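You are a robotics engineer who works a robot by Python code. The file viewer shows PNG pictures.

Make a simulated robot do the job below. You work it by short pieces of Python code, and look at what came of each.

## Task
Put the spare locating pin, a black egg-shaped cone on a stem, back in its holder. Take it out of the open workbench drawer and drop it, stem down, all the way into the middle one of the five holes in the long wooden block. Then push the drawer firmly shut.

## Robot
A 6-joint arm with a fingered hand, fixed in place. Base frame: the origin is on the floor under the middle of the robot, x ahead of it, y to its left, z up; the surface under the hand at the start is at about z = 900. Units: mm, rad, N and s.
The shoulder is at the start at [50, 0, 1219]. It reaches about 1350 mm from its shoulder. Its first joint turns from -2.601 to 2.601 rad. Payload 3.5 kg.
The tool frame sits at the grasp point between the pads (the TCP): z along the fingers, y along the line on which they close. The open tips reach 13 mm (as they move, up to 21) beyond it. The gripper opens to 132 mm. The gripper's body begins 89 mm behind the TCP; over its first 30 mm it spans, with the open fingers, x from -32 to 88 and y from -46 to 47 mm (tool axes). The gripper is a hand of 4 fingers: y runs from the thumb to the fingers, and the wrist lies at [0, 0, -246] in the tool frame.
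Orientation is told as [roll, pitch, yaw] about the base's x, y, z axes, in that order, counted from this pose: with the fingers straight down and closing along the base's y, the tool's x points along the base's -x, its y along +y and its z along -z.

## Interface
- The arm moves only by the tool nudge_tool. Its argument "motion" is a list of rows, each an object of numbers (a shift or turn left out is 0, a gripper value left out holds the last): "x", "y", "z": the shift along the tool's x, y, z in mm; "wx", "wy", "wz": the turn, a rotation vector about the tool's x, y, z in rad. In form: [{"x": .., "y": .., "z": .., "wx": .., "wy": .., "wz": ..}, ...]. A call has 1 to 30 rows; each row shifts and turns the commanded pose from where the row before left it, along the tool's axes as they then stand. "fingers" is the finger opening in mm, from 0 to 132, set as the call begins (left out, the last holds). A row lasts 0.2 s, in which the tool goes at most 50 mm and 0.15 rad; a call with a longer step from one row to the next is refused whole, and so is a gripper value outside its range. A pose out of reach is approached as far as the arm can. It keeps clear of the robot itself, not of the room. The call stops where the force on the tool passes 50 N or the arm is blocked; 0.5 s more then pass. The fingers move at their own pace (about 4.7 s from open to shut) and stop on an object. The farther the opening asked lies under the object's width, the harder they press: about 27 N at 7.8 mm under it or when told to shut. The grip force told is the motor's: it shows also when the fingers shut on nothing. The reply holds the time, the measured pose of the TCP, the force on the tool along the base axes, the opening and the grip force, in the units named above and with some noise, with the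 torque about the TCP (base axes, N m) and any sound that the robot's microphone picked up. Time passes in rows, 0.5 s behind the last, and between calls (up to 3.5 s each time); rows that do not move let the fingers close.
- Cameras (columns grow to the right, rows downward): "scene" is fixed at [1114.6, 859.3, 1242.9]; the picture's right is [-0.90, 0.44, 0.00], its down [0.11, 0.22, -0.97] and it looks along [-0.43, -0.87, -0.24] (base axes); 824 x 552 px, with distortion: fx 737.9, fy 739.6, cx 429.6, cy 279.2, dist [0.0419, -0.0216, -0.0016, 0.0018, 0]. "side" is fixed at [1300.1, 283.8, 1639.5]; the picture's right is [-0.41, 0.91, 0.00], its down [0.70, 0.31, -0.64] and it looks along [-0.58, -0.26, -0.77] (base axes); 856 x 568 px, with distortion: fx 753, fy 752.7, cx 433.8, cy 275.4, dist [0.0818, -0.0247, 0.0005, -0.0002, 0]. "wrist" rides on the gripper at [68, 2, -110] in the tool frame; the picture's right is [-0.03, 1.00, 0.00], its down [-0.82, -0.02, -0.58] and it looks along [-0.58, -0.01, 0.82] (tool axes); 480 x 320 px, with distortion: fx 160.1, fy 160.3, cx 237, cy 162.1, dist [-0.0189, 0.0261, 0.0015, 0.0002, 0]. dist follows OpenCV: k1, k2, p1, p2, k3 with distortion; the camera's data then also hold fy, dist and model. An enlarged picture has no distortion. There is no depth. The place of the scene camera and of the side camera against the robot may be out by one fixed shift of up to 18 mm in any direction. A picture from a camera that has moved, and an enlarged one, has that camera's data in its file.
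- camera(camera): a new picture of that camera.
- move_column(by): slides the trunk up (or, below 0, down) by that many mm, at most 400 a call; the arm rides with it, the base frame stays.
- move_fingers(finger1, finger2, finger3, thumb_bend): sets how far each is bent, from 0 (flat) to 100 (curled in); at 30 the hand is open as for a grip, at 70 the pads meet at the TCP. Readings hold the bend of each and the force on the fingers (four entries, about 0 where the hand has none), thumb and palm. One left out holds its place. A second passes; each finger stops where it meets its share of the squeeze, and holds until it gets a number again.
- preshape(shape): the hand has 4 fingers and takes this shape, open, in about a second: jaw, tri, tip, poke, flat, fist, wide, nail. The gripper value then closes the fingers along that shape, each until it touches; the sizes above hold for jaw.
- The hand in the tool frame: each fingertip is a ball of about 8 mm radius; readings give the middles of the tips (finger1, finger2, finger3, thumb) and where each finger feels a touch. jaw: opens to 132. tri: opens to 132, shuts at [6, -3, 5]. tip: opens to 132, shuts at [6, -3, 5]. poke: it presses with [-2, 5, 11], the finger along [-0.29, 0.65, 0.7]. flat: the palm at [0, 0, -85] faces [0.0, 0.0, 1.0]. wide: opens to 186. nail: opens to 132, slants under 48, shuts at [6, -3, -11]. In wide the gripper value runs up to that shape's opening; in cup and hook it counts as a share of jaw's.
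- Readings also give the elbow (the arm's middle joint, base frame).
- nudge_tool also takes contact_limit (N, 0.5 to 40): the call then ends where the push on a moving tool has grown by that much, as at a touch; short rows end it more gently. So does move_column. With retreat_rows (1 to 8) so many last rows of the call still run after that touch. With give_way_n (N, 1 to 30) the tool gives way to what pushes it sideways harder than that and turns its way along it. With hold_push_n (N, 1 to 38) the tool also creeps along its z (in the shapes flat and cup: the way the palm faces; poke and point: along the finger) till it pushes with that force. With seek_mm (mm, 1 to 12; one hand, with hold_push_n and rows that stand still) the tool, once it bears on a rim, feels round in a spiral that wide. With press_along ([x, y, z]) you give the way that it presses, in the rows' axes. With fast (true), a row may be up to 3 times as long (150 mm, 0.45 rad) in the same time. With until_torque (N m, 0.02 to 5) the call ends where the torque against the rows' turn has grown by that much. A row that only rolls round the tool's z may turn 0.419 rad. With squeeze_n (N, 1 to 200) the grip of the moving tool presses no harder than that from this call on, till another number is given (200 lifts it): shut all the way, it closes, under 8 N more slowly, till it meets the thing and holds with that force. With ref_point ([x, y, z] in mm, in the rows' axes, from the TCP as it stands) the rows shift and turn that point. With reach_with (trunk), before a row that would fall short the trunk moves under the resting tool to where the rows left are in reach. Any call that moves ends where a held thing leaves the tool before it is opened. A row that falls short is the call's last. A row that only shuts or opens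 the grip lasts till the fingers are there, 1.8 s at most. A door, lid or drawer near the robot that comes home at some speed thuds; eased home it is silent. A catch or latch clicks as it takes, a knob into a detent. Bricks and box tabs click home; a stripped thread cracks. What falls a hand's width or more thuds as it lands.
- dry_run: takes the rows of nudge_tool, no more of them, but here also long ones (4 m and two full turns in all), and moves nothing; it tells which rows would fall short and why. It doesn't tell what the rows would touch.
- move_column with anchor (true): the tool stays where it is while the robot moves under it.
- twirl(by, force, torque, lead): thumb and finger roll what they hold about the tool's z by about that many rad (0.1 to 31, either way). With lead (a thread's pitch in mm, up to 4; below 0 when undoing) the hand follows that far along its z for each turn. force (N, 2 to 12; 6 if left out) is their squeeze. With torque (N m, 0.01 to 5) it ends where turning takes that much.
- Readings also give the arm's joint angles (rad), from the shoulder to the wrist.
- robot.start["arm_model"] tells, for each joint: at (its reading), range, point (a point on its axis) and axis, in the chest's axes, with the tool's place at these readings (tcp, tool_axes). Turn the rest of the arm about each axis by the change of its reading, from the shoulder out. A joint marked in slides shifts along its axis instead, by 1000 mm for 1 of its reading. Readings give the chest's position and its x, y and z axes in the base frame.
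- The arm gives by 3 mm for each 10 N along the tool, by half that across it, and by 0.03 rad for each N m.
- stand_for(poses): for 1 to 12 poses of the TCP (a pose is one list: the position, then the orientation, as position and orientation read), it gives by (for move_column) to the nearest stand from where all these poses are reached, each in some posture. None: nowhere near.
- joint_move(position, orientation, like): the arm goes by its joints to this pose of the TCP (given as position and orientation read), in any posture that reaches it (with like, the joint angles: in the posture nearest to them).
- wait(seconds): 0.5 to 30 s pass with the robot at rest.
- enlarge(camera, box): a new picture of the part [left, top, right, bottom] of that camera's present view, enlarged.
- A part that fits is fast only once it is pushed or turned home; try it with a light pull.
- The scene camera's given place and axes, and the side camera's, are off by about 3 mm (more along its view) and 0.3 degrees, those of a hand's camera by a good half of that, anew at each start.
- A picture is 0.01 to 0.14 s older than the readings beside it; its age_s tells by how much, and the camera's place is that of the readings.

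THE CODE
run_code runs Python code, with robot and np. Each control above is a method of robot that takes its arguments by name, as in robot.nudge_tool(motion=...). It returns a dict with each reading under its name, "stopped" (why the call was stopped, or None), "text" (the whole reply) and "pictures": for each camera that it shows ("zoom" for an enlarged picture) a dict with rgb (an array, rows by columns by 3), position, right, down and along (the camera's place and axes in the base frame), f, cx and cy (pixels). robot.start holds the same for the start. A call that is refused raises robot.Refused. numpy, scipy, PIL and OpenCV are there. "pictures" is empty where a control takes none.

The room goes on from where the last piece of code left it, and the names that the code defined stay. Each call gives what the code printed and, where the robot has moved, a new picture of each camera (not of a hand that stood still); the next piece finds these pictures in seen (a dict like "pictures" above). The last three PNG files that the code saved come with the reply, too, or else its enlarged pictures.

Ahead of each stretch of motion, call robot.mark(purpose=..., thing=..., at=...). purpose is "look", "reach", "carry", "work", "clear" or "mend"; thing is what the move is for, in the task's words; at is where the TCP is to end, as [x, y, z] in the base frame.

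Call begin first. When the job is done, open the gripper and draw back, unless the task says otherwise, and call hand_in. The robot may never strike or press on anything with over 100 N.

Request:
begin()

```text
The code runs in /workdir/runs/start0.
time: 0.0
position: [958.5, 113.4, 972.2]
orientation: [0.001, -0.001, 0.0]
contact_force: [-0.2, -0.8, 1.6]
moment: [0.01, 0.04, -0.03]
gripper_width: 132.1
finger_force: 0.2
shape: jaw
bend: [30.0, 30.0, 30.0, 30.0]
finger forces: [0.0, 0.1, 0.1, 0.1, 0.0, 0.0]
fingertips: [[18.3, 74.7, 5.6], [-18.0, 73.6, 4.1], [-17.5, -73.6, 4.7], [18.0, -74.3, 5.2]]
joint angles: [-0.124, 0.0, 0.204, 0.232, 0.0, -1.571, -1.447]
elbow: [860.9, 100.6, 1219.5]
trunk travel left (down, up): [-884.0, 86.0]
chest position: [-0.2, -1.2, 1219.1]
chest axes: [[1.0, 0.0, 0.0], [0.0, 1.0, 0.0], [0.0, 0.0, 1.0]]
at 0 s; pictures: scene, wrist, side
```

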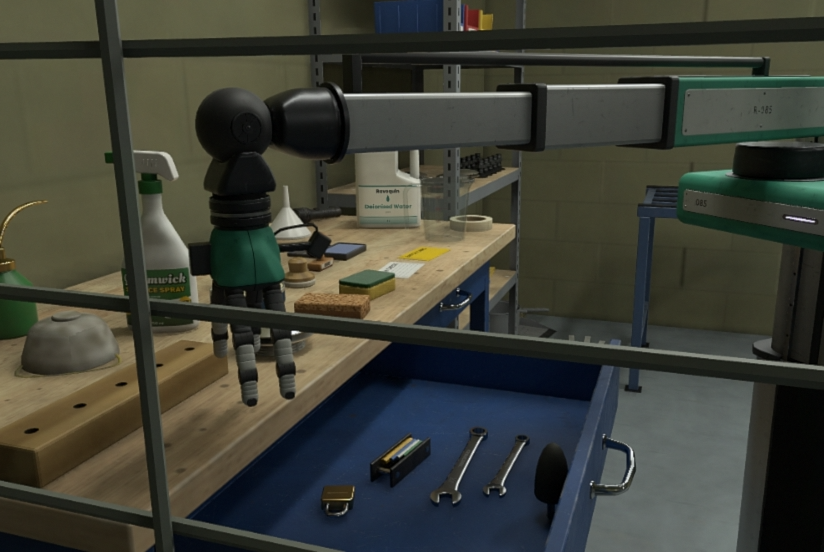

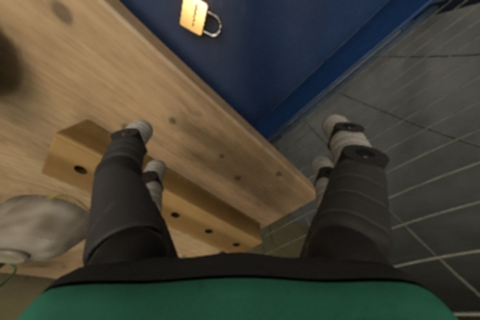

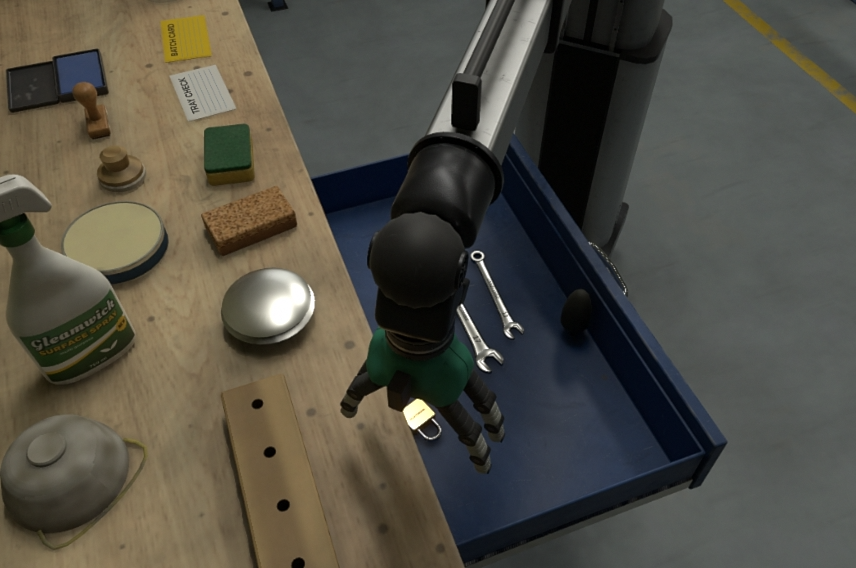

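```python
print(robot.start.keys())
print(robot.start['arm_model'])
for k,v in robot.start['pictures'].items():
    print(k,{a:b for a,b in v.items() if a!='rgb'})
r1=robot.enlarge(camera='scene',box=[490,410,650,550])
r2=robot.enlarge(camera='side',box=[520,240,670,370])
print({a:b for a,b in r1['pictures']['zoom'].items() if a!='rgb'}, r1['pictures']['zoom']['rgb'].shape)
```

```text
dict_keys(['stopped', 'text', 'time', 'position', 'orientation', 'contact_force', 'moment', 'gripper_width', 'finger_force', 'shape', 'bend', 'finger forces', 'fingertips', 'joint angles', 'elbow', 'trunk travel left (down, up)', 'chest position', 'chest axes', 'pictures', 'arm_model'])
{'at': [-0.12427, 0.00017, 0.20368, 0.23161, 0.0, -1.5708, -1.44653], 'range': [[-2.56563, 2.56563], [0.0, 0.0], [0.0, 0.31416], [0.0, 0.31416], [-2.86234, 2.86234], [-2.00713, 2.00713], [-3.00197, 3.00197]], 'point': [[50.0, 0.0, -110.0], [50.0, 0.0, 0.0], [609.3, 69.8, 0.0], [859.0, 101.0, 0.0], [859.0, 101.0, 0.0], [958.2, 113.4, 0.0], [958.2, 113.4, -65.0]], 'axis': [[0.0, 0.0, -1.0], [0.0, 0.0, 0.0], [0.9923, 0.1239, 0.0], [0.9923, 0.1239, 0.0], [0.9923, 0.1239, 0.0], [0.1239, -0.9923, 0.0], [0.0, 0.0, -1.0]], 'slides': [False, False, True, True, False, False, False], 'tcp': [958.2, 113.4, -246.3], 'tool_axes': [[-1.0, 0.0, 0.0], [0.0, 1.0, 0.0], [0.0, 0.0, -1.0]]}
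scene {'position': array([1114.6,  859.3, 1242.9]), 'right': array([-0.8979,  0.4402,  0.    ]), 'down': array([ 0.1077,  0.2197, -0.9696]), 'along': array([-0.4269, -0.8706, -0.2447]), 'f': 737.9, 'cx': 429.6, 'cy': 279.2, 'fy': 739.6, 'dist': array([ 0.0419, -0.0216, -0.0016,  0.0018,  0.    ]), 'model': 'radial', 'age_s': 0.1}
wrist {'position': array([ 891.3,  114. , 1082.3]), 'right': array([ 0.026 ,  0.9997, -0.001 ]), 'down': array([ 0.8165, -0.0207,  0.577 ]), 'along': array([ 0.5768, -0.0158, -0.8167]), 'f': 160.1, 'cx': 237.0, 'cy': 162.1, 'fy': 160.3, 'dist': array([-0.0189,  0.0261,  0.0015,  0.0002,  0.    ]), 'model': 'radial', 'age_s': 0.039}
side {'position': array([1300.1,  283.8, 1639.5]), 'right': array([-0.4086,  0.9127,  0.    ]), 'down': array([ 0.7014,  0.314 , -0.6399]), 'along': array([-0.584 , -0.2615, -0.7685]), 'f': 753.0, 'cx': 433.8, 'cy': 275.4, 'fy': 752.7, 'dist': array([ 0.0818, -0.0247,  0.0005, -0.0002,  0.    ]), 'model': 'radial', 'age_s': 0.064}
{'position': array([1114.6,  859.3, 1242.9]), 'right': array([-0.8979,  0.4402,  0.    ]), 'down': array([ 0.1077,  0.2197, -0.9696]), 'along': array([-0.4269, -0.8706, -0.2447]), 'f': 2913.6, 'cx': -139.0, 'cy': -513.3, 'age_s': 0.1} (549, 824, 3)
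at 0 s; pictures: 002_zoom.png, 003_zoom.png
```

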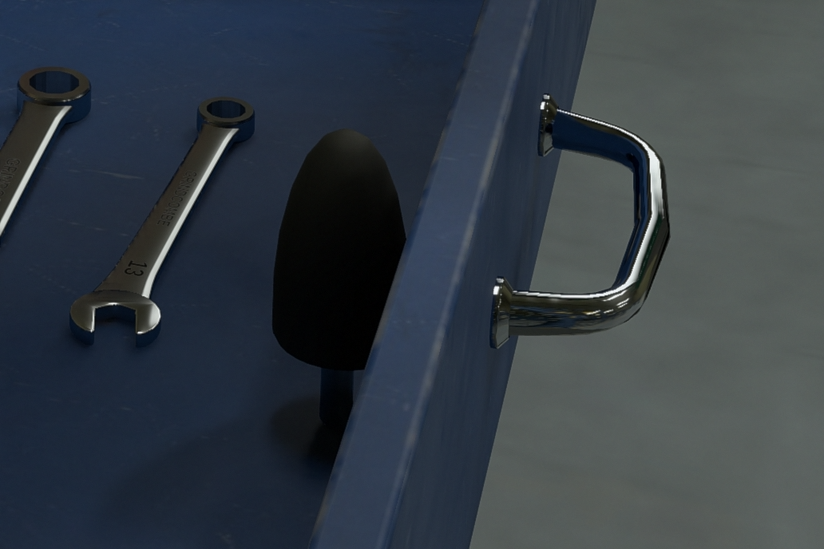

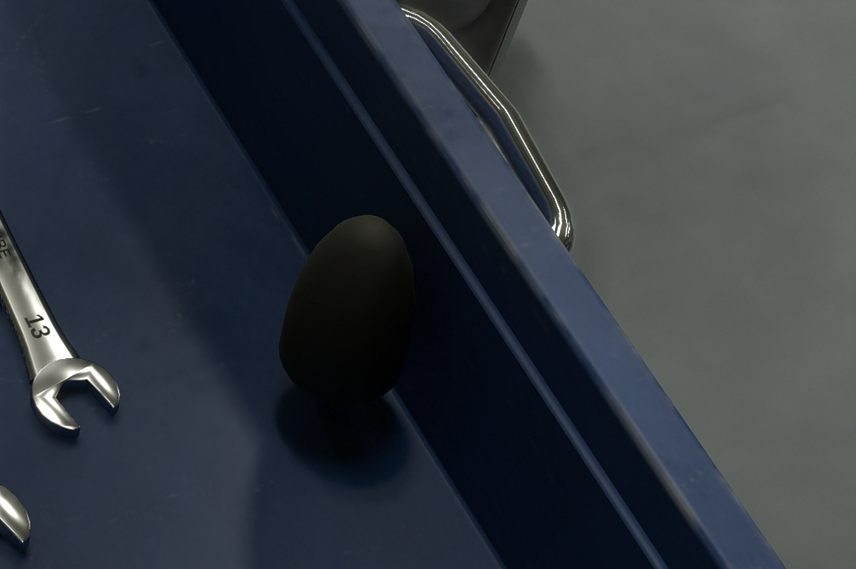

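```python
import cv2
from PIL import Image, ImageDraw
def ray(p,u,v):
    f=p['f']; fy=p.get('fy',f)
    if 'dist' in p and p['dist'] is not None:
        K=np.array([[f,0,p['cx']],[0,fy,p['cy']],[0,0,1]])
        x,y=cv2.undistortPoints(np.array([[[u,v]]],float),K,np.array(p['dist']))[0,0]
    else:
        x=(u-p['cx'])/f; y=(v-p['cy'])/fy
    d=np.array(p['right'])*x+np.array(p['down'])*y+np.array(p['along'])
    return np.array(p['position'],float), d/np.linalg.norm(d)
def proj(p,X):
    X=np.array(X,float)-np.array(p['position'])
    x=X@np.array(p['right']); y=X@np.array(p['down']); z=X@np.array(p['along'])
    x=x/z;y=y/z
    if 'dist' in p and p['dist'] is not None:
        k1,k2,p1,p2,k3=p['dist']; r2=x*x+y*y
        s=1+k1*r2+k2*r2*r2+k3*r2**3
        x,y=x*s+2*p1*x*y+p2*(r2+2*x*x), y*s+p1*(r2+2*y*y)+2*p2*x*y
    return np.stack([p['f']*x+p['cx'],p.get('fy',p['f'])*y+p['cy']],-1)
def tri(*rays):
    A=np.zeros((3,3));b=np.zeros(3)
    for o,d in rays:
        M=np.eye(3)-np.outer(d,d);A+=M;b+=M@o
    X=np.linalg.solve(A,b)
    return X,[round(float(np.linalg.norm(np.cross(X-o,d))),2) for o,d in rays]
def onz(r,z):
    o,d=r; return o+d*(z-o[2])/d[2]
def zoom(cam,box):
    return robot.enlarge(camera=cam,box=box)['pictures']['zoom']
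def save(p,name,gamma=1.0,scale=1,marks=None):
    a=p['rgb'] if isinstance(p,dict) else p
    a=(255*(a/255.)**gamma).astype(np.uint8)
    im=Image.fromarray(a)
    if scale!=1: im=im.resize((int(im.width*scale),int(im.height*scale)),Image.BICUBIC)
    if marks is not None:
        d=ImageDraw.Draw(im)
        for u,v in marks:
            u=(u+.5)*scale-.5;v=(v+.5)*scale-.5
            d.ellipse([u-1.5,v-1.5,u+1.5,v+1.5],fill=(255,0,0))
    im.save(name)
np.set_printoptions(precision=3,suppress=True)
S0=robot.start['pictures']
zs=zoom('scene',[500,430,610,540]); zd=zoom('side',[530,275,630,360])
save(zs,'a.png',0.5); save(zd,'b.png',0.5)
for z in (zs,zd): print({a:b for a,b in z.items() if a!='rgb'})
```

```text
{'position': array([1114.6,  859.3, 1242.9]), 'right': array([-0.898,  0.44 ,  0.   ]), 'down': array([ 0.108,  0.22 , -0.97 ]), 'along': array([-0.427, -0.871, -0.245]), 'f': 3710.2, 'cx': -215.0, 'cy': -754.0, 'age_s': 0.1}
{'position': array([1300.1,  283.8, 1639.5]), 'right': array([-0.409,  0.913,  0.   ]), 'down': array([ 0.701,  0.314, -0.64 ]), 'along': array([-0.584, -0.262, -0.768]), 'f': 5045.5, 'cx': -547.4, 'cy': 2.6, 'age_s': 0.064}
at 0 s; pictures: a.png, b.png
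```

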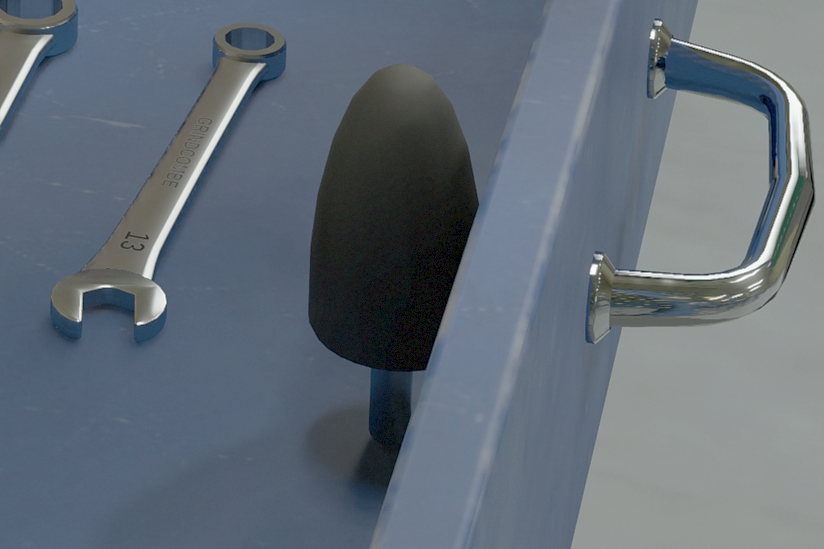

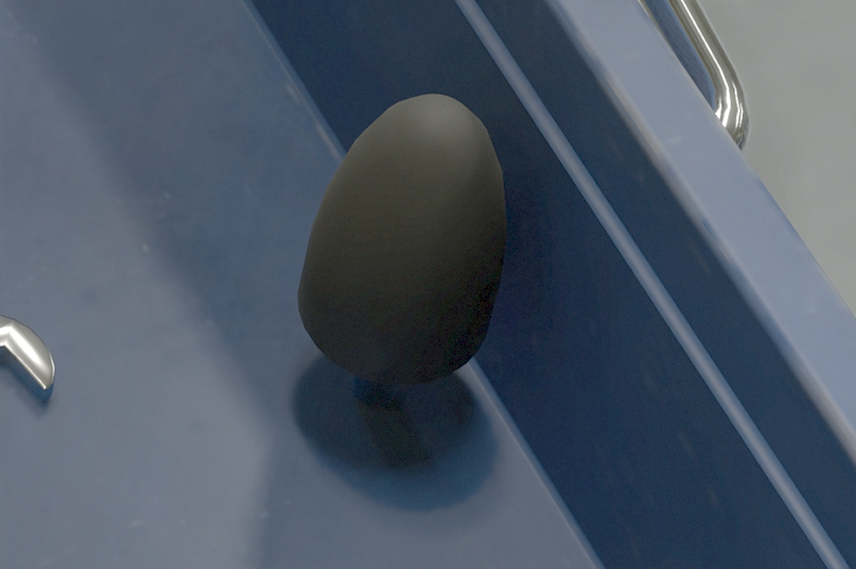

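```python
fs=zoom('scene',[190,300,320,420]); fd=zoom('side',[325,350,525,485])
save(fs,'a.png',0.7); save(fd,'b.png',0.7)
save(S0['wrist'],'c.png',0.8,scale=2.5)
from scipy.spatial.transform import Rotation as Rot
R0=np.diag([-1.,1,-1])
def Rof(o): return Rot.from_euler('xyz',o).as_matrix()@R0
st=robot.start
tips=np.array(st['position'])+np.array(st['fingertips'])@Rof(st['orientation']).T
print(tips)
print(proj(fs,tips)); print(proj(fd,tips)); print(proj(S0['wrist'],tips)*2.5)
```

```text
[[940.206 188.106 966.656]
 [976.504 187.004 968.192]
 [976.005  39.805 967.444]
 [940.505  39.105 966.908]]
[[564.48  378.484]
 [393.286 398.804]
 [258.97  195.326]
 [401.71  176.228]]
[[718.559 313.121]
 [656.923 437.763]
 [ 90.041 207.81 ]
 [156.181  93.576]]
[[840.263 312.41 ]
 [805.385 411.696]
 [393.205 417.691]
 [355.993 325.373]]
at 0 s; pictures: a.png, b.png, c.png
```

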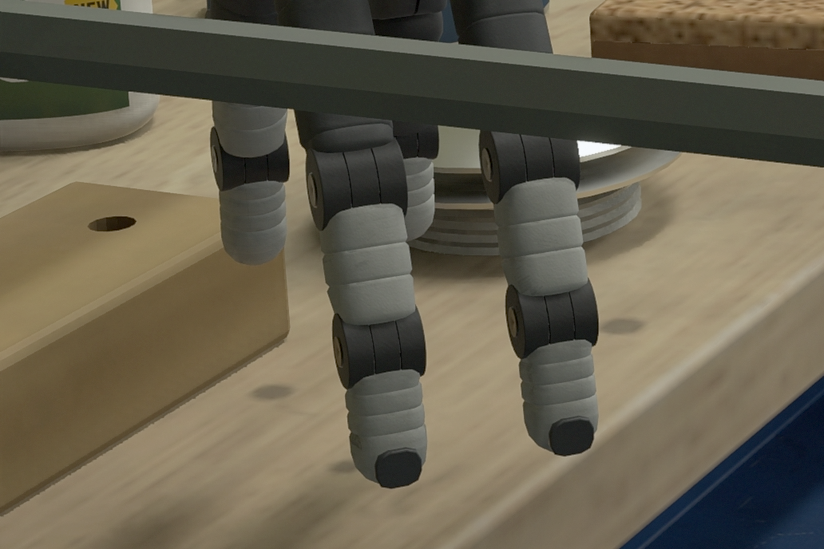

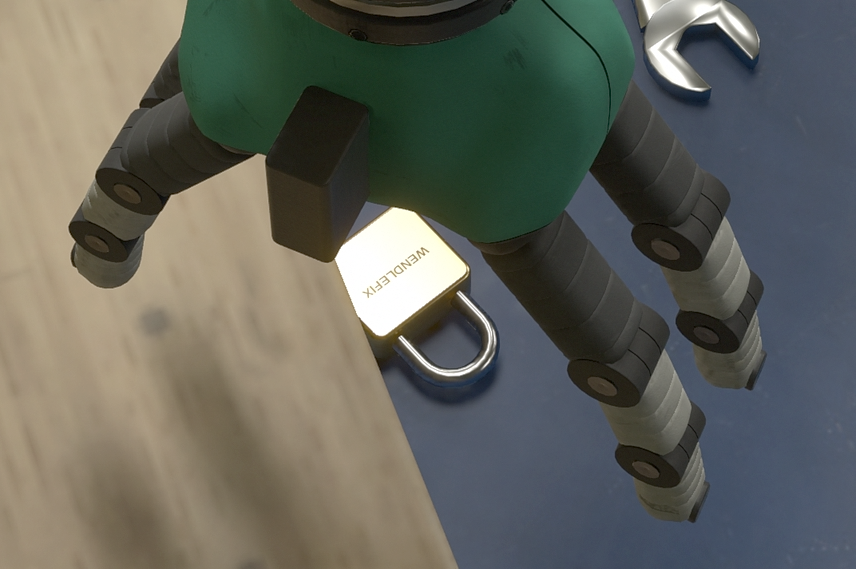

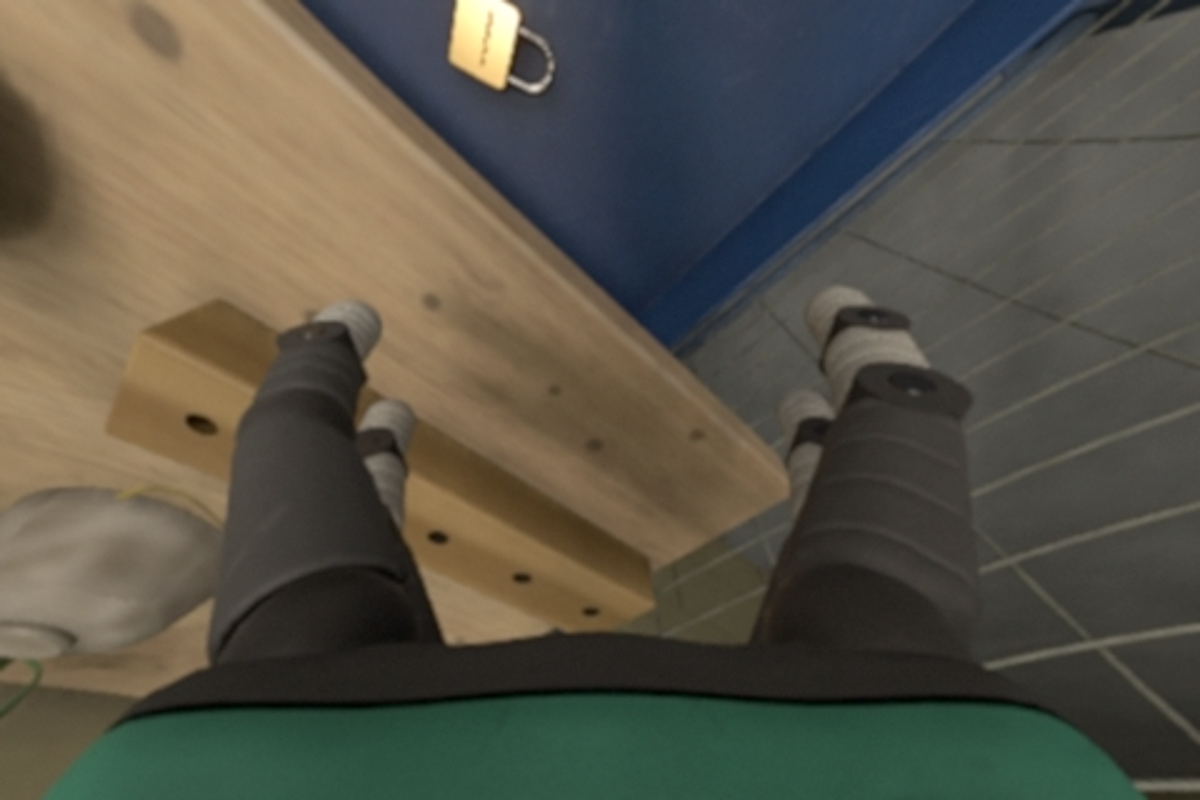

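```python
tn=np.array(st['position'])+np.array([[18,74,5],[-18,74,5],[-18,-74,5],[18,-74,5]])@Rof(st['orientation']).T
ps=[(560,418),(387,449),(253,233)]; pd=[(728,357),(672,487),(108,255)]
for i in range(3):
    X,e=tri(ray(fs,*ps[i]),ray(fd,*pd[i])); print(X,e,tn[i]-X)
bs=zoom('scene',[0,325,240,495]); bd=zoom('side',[150,365,410,568])
save(bs,'a.png',0.8); save(bd,'b.png',0.8)
```

```text
[944.33  193.203 959.262] [1.64, 1.64] [-3.825 -5.798  7.994]
[980.864 193.375 959.394] [1.28, 1.28] [-4.359 -5.97   7.898]
[980.507  46.968 959.786] [1.41, 1.41] [-4.002 -7.563  7.358]
at 0 s; pictures: a.png, b.png
```

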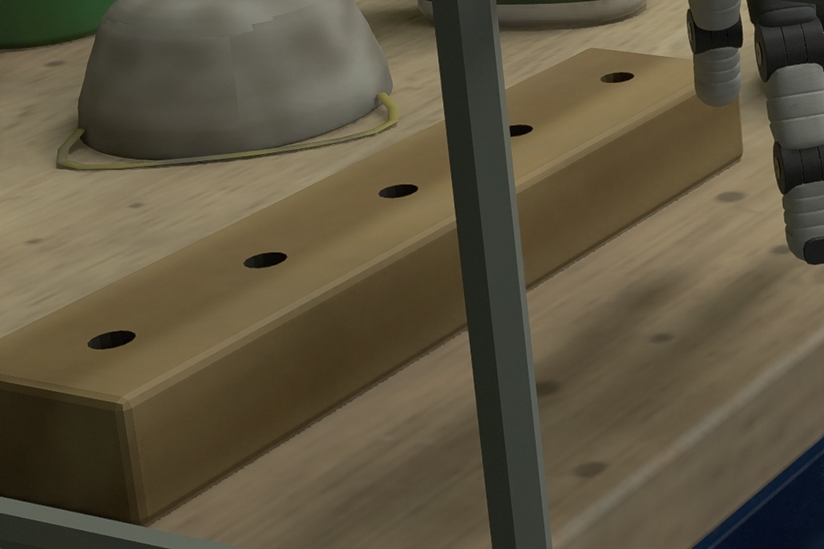

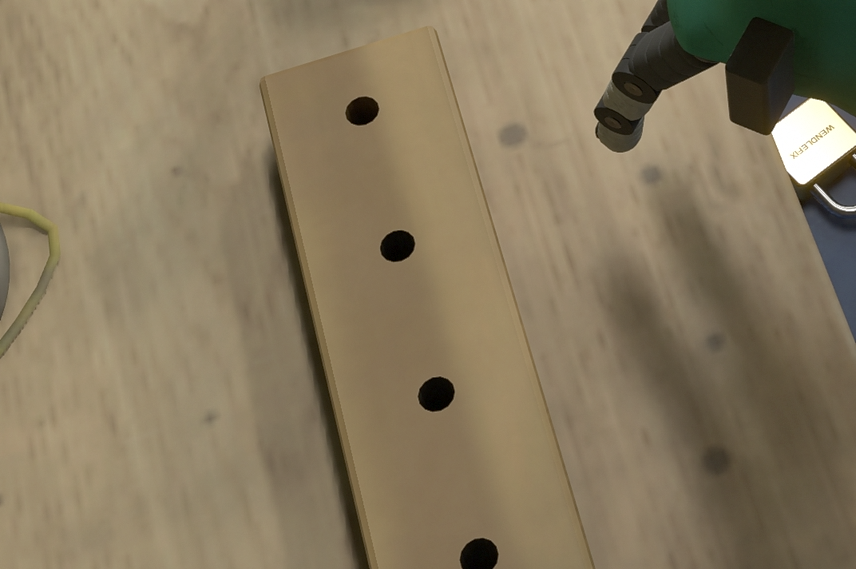

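```python
SH=np.array([-4.1,-6.4,7.7])
hs=[(617,77),(514,131),(398,191),(265,260),(111,339.5)]
hd=[(362,110.5),(397.5,245.5),(436.3,393.7),(479,556)]
H=[]
for i in range(4):
    X,e=tri(ray(bs,*hs[i]),ray(bd,*hd[i])); print('hole',i,X+SH,e); H.append(X+SH)
print('hole5',onz(ray(bs,*hs[4]),H[2][2]-SH[2])+SH)
# knots on the table
for a,b in [((730,197),(512,134)),((661,338),(715,342)),((591,469),(715,460))]:
    X,e=tri(ray(bs,*a),ray(bd,*b)); print('knot',X+SH,e, proj(S0['wrist'],X+SH)*2.5+.75)
for h in H: print(proj(S0['wrist'],h)*2.5+.75)
# pin
X,e=tri(ray(zs,402,67),ray(zd,436,108)); print('top',X+SH,e)
X,e=tri(ray(zs,390,436),ray(zd,378,392)); print('foot',X+SH,e)
X,e=tri(ray(zs,394,322),ray(zd,395,306)); print('base',X+SH,e)
d=np.linalg.norm(X-zs['position']); dz=(X-zs['position'])@zs['along']; print(d,dz,dz/zs['f']*172,dz/zs['f']*42)
dz=(X-zd['position'])@zd['along']; print(dz/zd['f']*196)
dz=(H[2]-SH-bd['position'])@bd['along']; print('hole dia',dz/bd['f']*37)
d1=zoom('side',[430,100,760,330]); d2=zoom('side',[430,340,760,568]); d3=zoom('scene',[370,320,700,552])
save(d1,'a.png',0.6); save(d2,'b.png',0.6); save(d3,'c.png',0.6)
```

```text
hole 0 [996.327 -61.892 940.592] [1.32, 1.32]
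hole 1 [1038.474  -20.115  940.008] [1.12, 1.12]
hole 2 [1080.582   21.777  939.762] [1.17, 1.17]
hole 3 [1122.624   63.517  939.411] [1.03, 1.03]
hole5 [1163.866  106.202  939.762]
knot [964.248 -21.043 900.578] [1.27, 1.27] [318.101 318.227]
knot [1008.895   91.215  900.163] [1.54, 1.54] [557.215 390.115]
knot [1036.262  103.079  864.433] [2.24, 2.24] [582.652 395.097]
[204.879 423.719]
[337.772 486.578]
[440.022 536.843]
[522.703 577.495]
top [630.096 198.961 848.391] [2.24, 2.24]
foot [630.867 201.211 752.166] [2.66, 2.66]
base [630.383 200.345 782.277] [2.49, 2.49]
935.7708046042634 887.674931842953 41.151444201657036 10.048608467846485
41.70419457897509
hole dia 12.77187870441106
at 0 s; pictures: a.png, b.png, c.png
```

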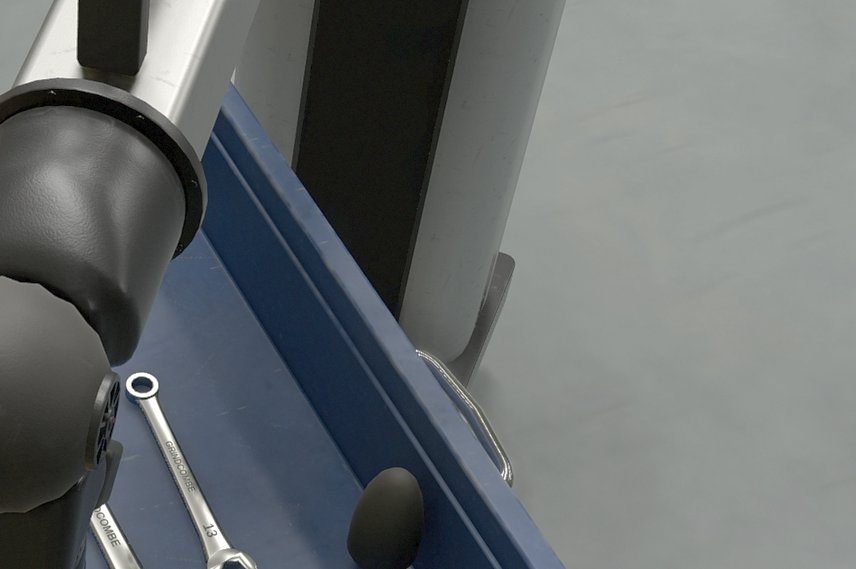

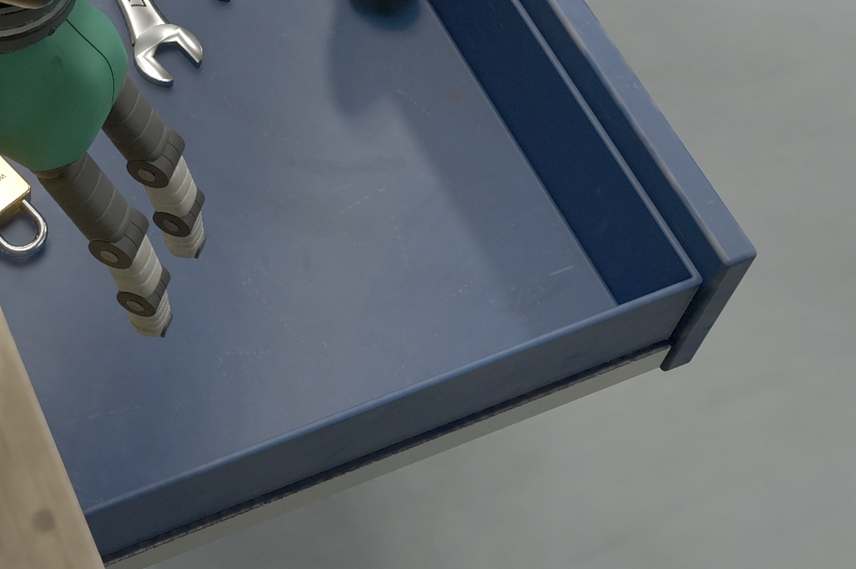

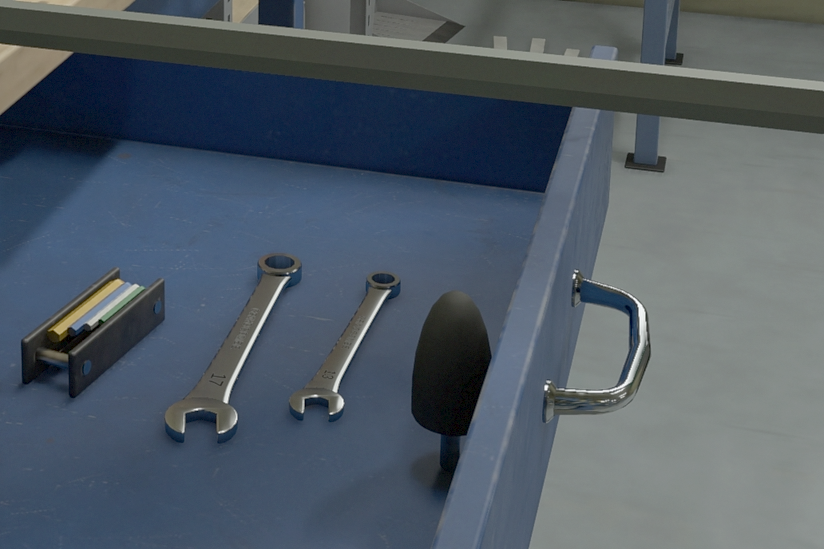

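```python
X,e=tri(ray(d3,617,47),ray(d1,232,82)); print('far outer top corner',X+SH,e)
def plane(p,a,b):
    o,d1_=ray(p,*a);_,d2_=ray(p,*b);n=np.cross(d1_,d2_);return o,n/np.linalg.norm(n)
def hit(r,pl):
    o,d=r;return o+d*((pl[0]-o)@pl[1])/(d@pl[1])
pl=plane(zs,(545,0),(371,547))  # inner top edge
A=[hit(ray(d2,725,263),pl)+SH,hit(ray(d2,549,0),pl)+SH,hit(ray(d1,222,110),pl)+SH]
print('inner top',A)
zt=np.mean([a[2] for a in A])
for p,uv in [(d2,(756,254)),(d2,(584,0)),(d1,(232,82)),(d2,(725,263)),(d1,(222,110))]:
    print(onz(ray(p,*uv),zt-SH[2])+SH)
u=np.array([1,1,0])/2**.5; n=np.array([1,-1,0])/2**.5
print('floor edge',[onz(ray(p,*uv),752-SH[2])+SH for p,uv in [(d2,(618,305)),(d2,(428,0)),(d1,(203,232))]])
print('bench edge',[onz(ray(S0['side'],*uv),900-SH[2])+SH for uv in [(464,566),(311,178),(240,2)]])
# wrench ring
X,e=tri(ray(zs,249,38),ray(d1,142,385)); print('ring',X+SH,e)
```

```text
far outer top corner [379.362  11.844 876.523] [9.42, 9.42]
inner top [array([792.031, 403.082, 852.177]), array([681.701, 292.74 , 853.877]), array([397.761,   7.968, 855.801])]
[782.741 414.941 853.952]
[674.492 308.97  853.952]
[366.776   3.559 853.952]
[793.156 402.802 853.952]
[395.662   7.338 853.952]
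floor edge [array([774.511, 373.699, 752.   ]), array([631.164, 231.383, 752.   ]), array([404.663,   5.219, 752.   ])]
bench edge [array([1050.547,  199.542,  900.   ]), array([ 633.655, -213.131,  900.   ]), array([ 282.551, -561.351,  900.   ])]
ring [554.937  21.889 760.876] [2.81, 2.81]
at 0 s; pictures: none, as the robot has not moved
```

```python
def un(X): X=np.array(X); return np.array([X@u,X@n,X[2]])
for uv in [(378,392),(470,365),(600,565),(245,0)]:
    print(uv,un(onz(ray(zd,*uv),752-SH[2])+SH))
# height of inner box wall's top: intersect with the plane n = floor edge
nf=un(onz(ray(zd,600,565),752-SH[2]))[1]
for uv in [(455,0),(830,568)]:
    print('box wall top',un(hit(ray(zd,*uv),(n*nf,n))+SH))
e1=zoom('scene',[400,230,550,350]); save(e1,'a.png',0.6)
e2=zoom('scene',[600,60,824,400]); save(e2,'b.png',0.6)
print('chest nose',[hit(ray(S0['scene'],*uv),(np.array([0,y,0.]),np.array([0,1.,0]))) for uv in [(678,180),(680,220)] for y in (0,100)])
for m in ([{'z':20}],[{'z':50}],[{'z':100}],[{'z':160}],[{'x':322,'y':81,'z':60,'wz':0.785}]):
    print(m,robot.dry_run(motion=m)['text'])
print(robot.stand_for(poses=[[636,195,810,0,0,-0.785]])['text'])
```

```text
(378, 392) [590.397 306.241 752.   ]
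(470, 365) [591.122 284.164 752.   ]
(600, 565) [646.998 283.25  752.   ]
(245, 0) [480.645 283.345 752.   ]
box wall top [555.572 283.25  835.95 ]
box wall top [706.768 283.25  835.586]
chest nose [array([ 268.377,    0.   , 1110.803]), array([ 366.855,  100.   , 1126.176]), array([ 257.149,    0.   , 1048.017]), array([ 356.934,  100.   , 1070.696])]
[{'z': 20}] would fall short: row 1 (row 1: the arm can't take that pose from this posture; short by 20.0 mm and 0.0 rad; no clear posture reaches the last pose from here; with reach_with the robot looks for a place from which the rows are in reach)
fingertips at the last pose, as now bent (base frame): [[940.0, 187.0, 948.0], [976.0, 187.0, 948.0], [976.0, 39.0, 948.0], [940.0, 39.0, 948.0]]
[{'z': 50}] would fall short: row 1 (row 1: the arm can't take that pose from this posture; short by 49.0 mm and 0.0 rad; the last pose is in reach with the trunk moved by -50.0 mm; with reach_with the robot looks for a place from which the rows are in reach)
fingertips at the last pose, as now bent (base frame): [[940.0, 187.0, 918.0], [976.0, 187.0, 918.0], [976.0, 39.0, 918.0], [940.0, 39.0, 918.0]]
[{'z': 100}] would fall short: row 1 (row 1: the arm can't take that pose from this posture; short by 99.0 mm and 0.0 rad; the last pose is in reach with the trunk moved by -100.0 mm; with reach_with the robot looks for a place from which the rows are in reach)
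fingertips at the last pose, as now bent (base frame): [[940.0, 187.0, 868.0], [976.0, 187.0, 868.0], [976.0, 39.0, 868.0], [940.0, 39.0, 868.0]]
[{'z': 160}] would fall short: row 1 (row 1: the arm can't take that pose from this posture; short by 159.0 mm and 0.0 rad; no clear posture reaches the last pose from here; with reach_with the robot looks for a place from which the rows are in reach)
fingertips at the last pose, as now bent (base frame): [[940.0, 187.0, 808.0], [976.0, 187.0, 808.0], [976.0, 39.0, 808.0], [940.0, 39.0, 808.0]]
[{'x': 322, 'y': 81, 'z': 60, 'wz': 0.785}] would fall short: row 1 (row 1: the arm can't take that pose from this posture; short by 326.0 mm and 0.768 rad; no clear posture reaches the last pose from here; with reach_with the robot looks for a place from which the rows are in reach)
fingertips at the last pose, as now bent (base frame): [[676.0, 259.0, 908.0], [701.0, 234.0, 908.0], [597.0, 129.0, 908.0], [571.0, 155.0, 908.0]]
by: None
at 0 s; pictures: scene, wrist, side, a.png, b.png
```

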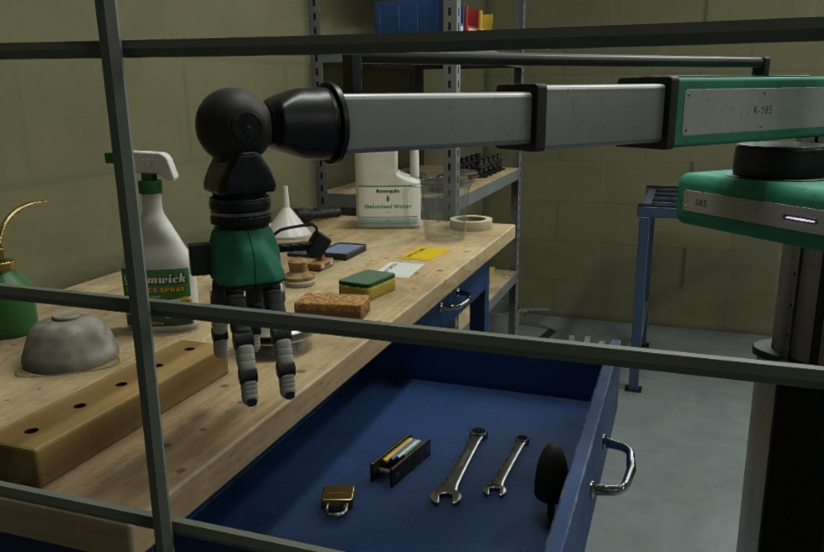

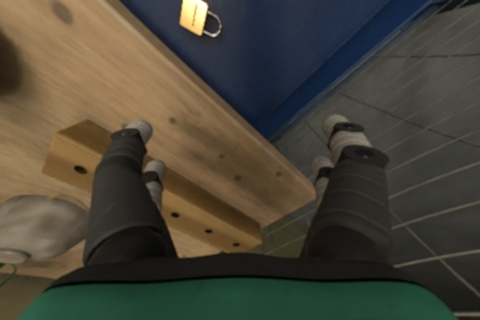

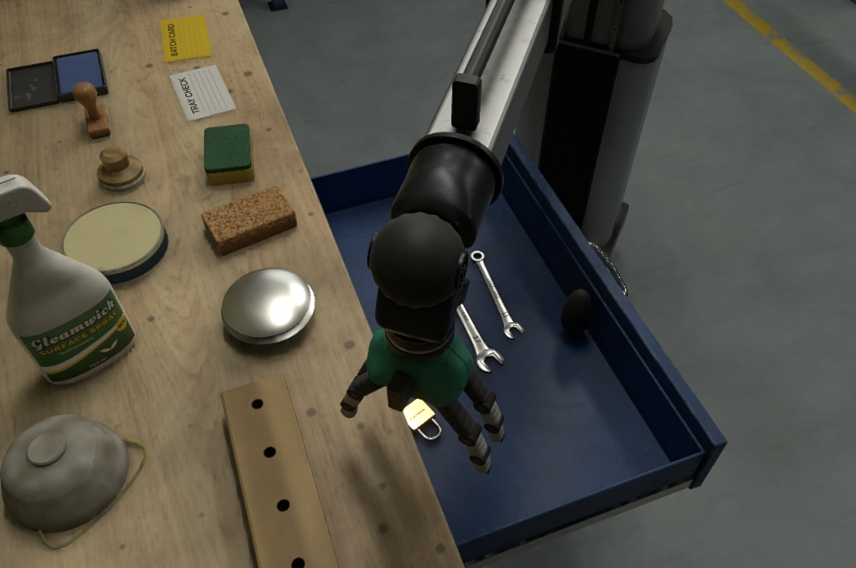

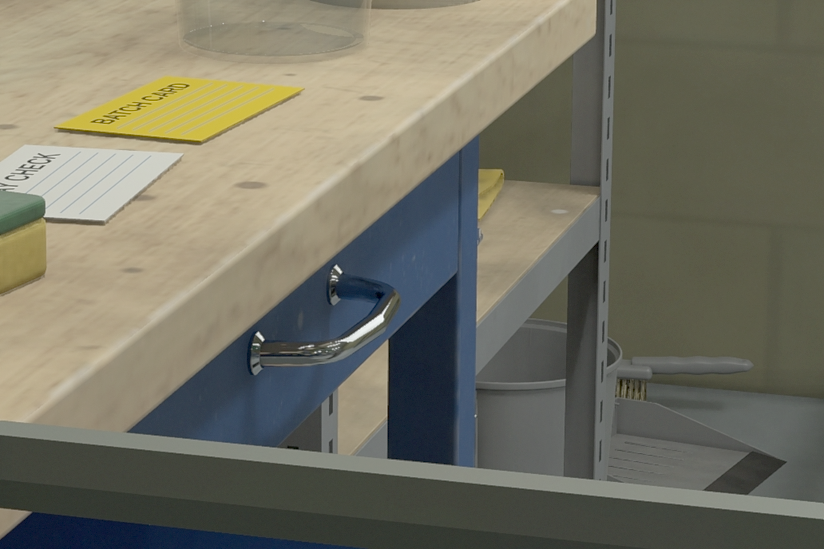

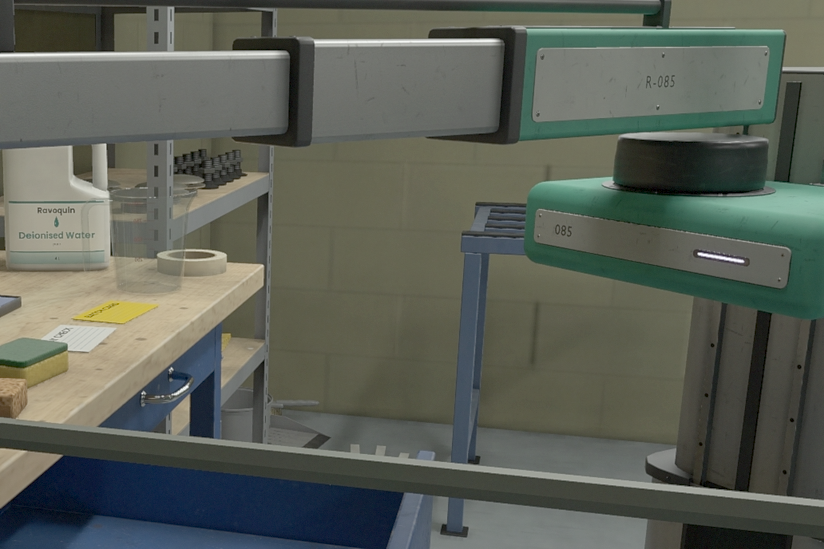

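```python
for z in (972,922,872,822,812,797,772):
    print(z,robot.stand_for(poses=[[636,195,z,0,0,-0.785]])['text'])
for z in (972,997,1022,1047):
    print(z,robot.stand_for(poses=[[1086,16,z,0,0,-0.785]])['text'])
for m in ([{'x':322,'y':81,'wz':0.785}],[{'z':2}],[{'z':5}],[{'z':-5}]):
    print(m,robot.dry_run(motion=m)['text'])
```

```text
972 by: 0.0
922 by: None
872 by: -100.0
822 by: None
812 by: None
797 by: None
772 by: -200.0
972 by: None
997 by: None
1022 by: None
1047 by: None
[{'x': 322, 'y': 81, 'wz': 0.785}] every row is in reach
fingertips at the last pose, as now bent (base frame): [[676.0, 259.0, 968.0], [701.0, 234.0, 968.0], [597.0, 129.0, 968.0], [571.0, 155.0, 968.0]]
[{'z': 2}] every row is in reach
fingertips at the last pose, as now bent (base frame): [[940.0, 187.0, 966.0], [976.0, 187.0, 966.0], [976.0, 39.0, 966.0], [940.0, 39.0, 966.0]]
[{'z': 5}] would fall short: row 1 (row 1: the arm can't take that pose from this posture; short by 5.0 mm and 0.0 rad; no clear posture reaches the last pose from here; with reach_with the robot looks for a place from which the rows are in reach)
fingertips at the last pose, as now bent (base frame): [[940.0, 187.0, 963.0], [976.0, 187.0, 963.0], [976.0, 39.0, 963.0], [940.0, 39.0, 963.0]]
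[{'z': -5}] would fall short: row 1 (row 1: the arm can't take that pose from this posture; short by 5.0 mm and 0.0 rad; no clear posture reaches the last pose from here; with reach_with the robot looks for a place from which the rows are in reach)
fingertips at the last pose, as now bent (base frame): [[940.0, 187.0, 973.0], [976.0, 187.0, 973.0], [976.0, 39.0, 973.0], [940.0, 39.0, 973.0]]
at 0 s; pictures: scene, wrist, side
```

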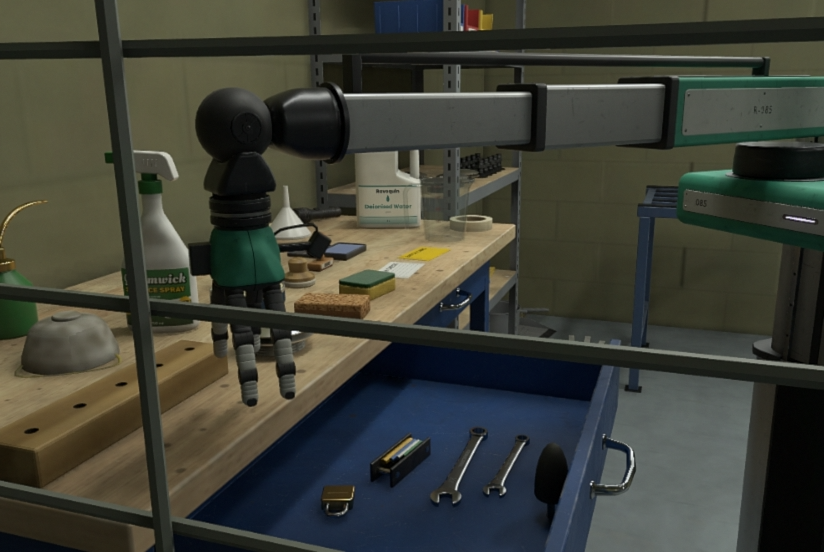

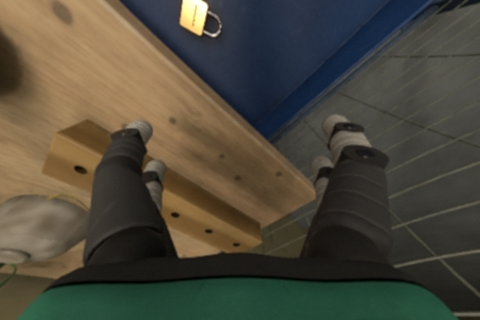

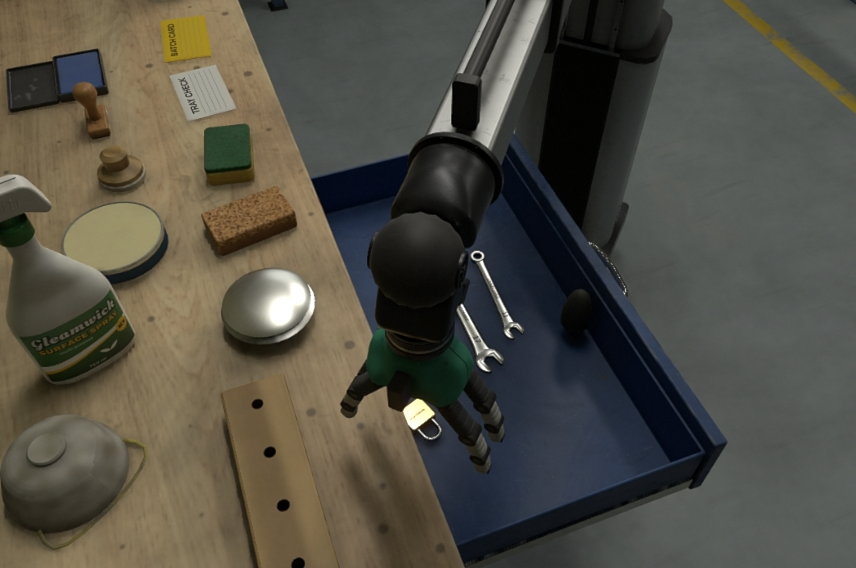

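```python
for m in ([{'x':-128,'y':-97,'wz':0.785}],[{'x':-128,'y':-97}],[{'x':-150,'y':-97,'wz':0.785}],[{'x':-180,'y':-97,'wz':0.785}],[{'x':-220,'y':-97,'wz':0.785}]):
    print(m,robot.dry_run(motion=m)['text'])
g1=zoom('scene',[300,410,560,530]); g2=zoom('side',[400,235,600,450]); g3=zoom('side',[130,0,330,135])
save(g1,'a.png',0.7); save(g2,'b.png',0.7); save(g3,'c.png',0.9)
```

```text
[{'x': -128, 'y': -97, 'wz': 0.785}] every row is in reach
fingertips at the last pose, as now bent (base frame): [[1126.0, 81.0, 968.0], [1151.0, 56.0, 968.0], [1047.0, -49.0, 968.0], [1021.0, -23.0, 968.0]]
[{'x': -128, 'y': -97}] every row is in reach
fingertips at the last pose, as now bent (base frame): [[1068.0, 90.0, 968.0], [1104.0, 90.0, 968.0], [1104.0, -58.0, 968.0], [1068.0, -58.0, 968.0]]
[{'x': -150, 'y': -97, 'wz': 0.785}] every row is in reach
fingertips at the last pose, as now bent (base frame): [[1148.0, 81.0, 968.0], [1173.0, 56.0, 968.0], [1069.0, -49.0, 968.0], [1043.0, -23.0, 968.0]]
[{'x': -180, 'y': -97, 'wz': 0.785}] every row is in reach
fingertips at the last pose, as now bent (base frame): [[1178.0, 81.0, 968.0], [1203.0, 56.0, 968.0], [1099.0, -49.0, 968.0], [1073.0, -23.0, 968.0]]
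[{'x': -220, 'y': -97, 'wz': 0.785}] would fall short: row 1 (row 1: joint 2, 3 at its end (1 is at the shoulder); short by 16.0 mm and 0.052 rad; no clear posture reaches the last pose from here; with reach_with the robot looks for a place from which the rows are in reach)
fingertips at the last pose, as now bent (base frame): [[1218.0, 81.0, 968.0], [1243.0, 56.0, 968.0], [1139.0, -49.0, 968.0], [1113.0, -23.0, 968.0]]
at 0 s; pictures: scene, wrist, side, a.png, b.png, c.png
```

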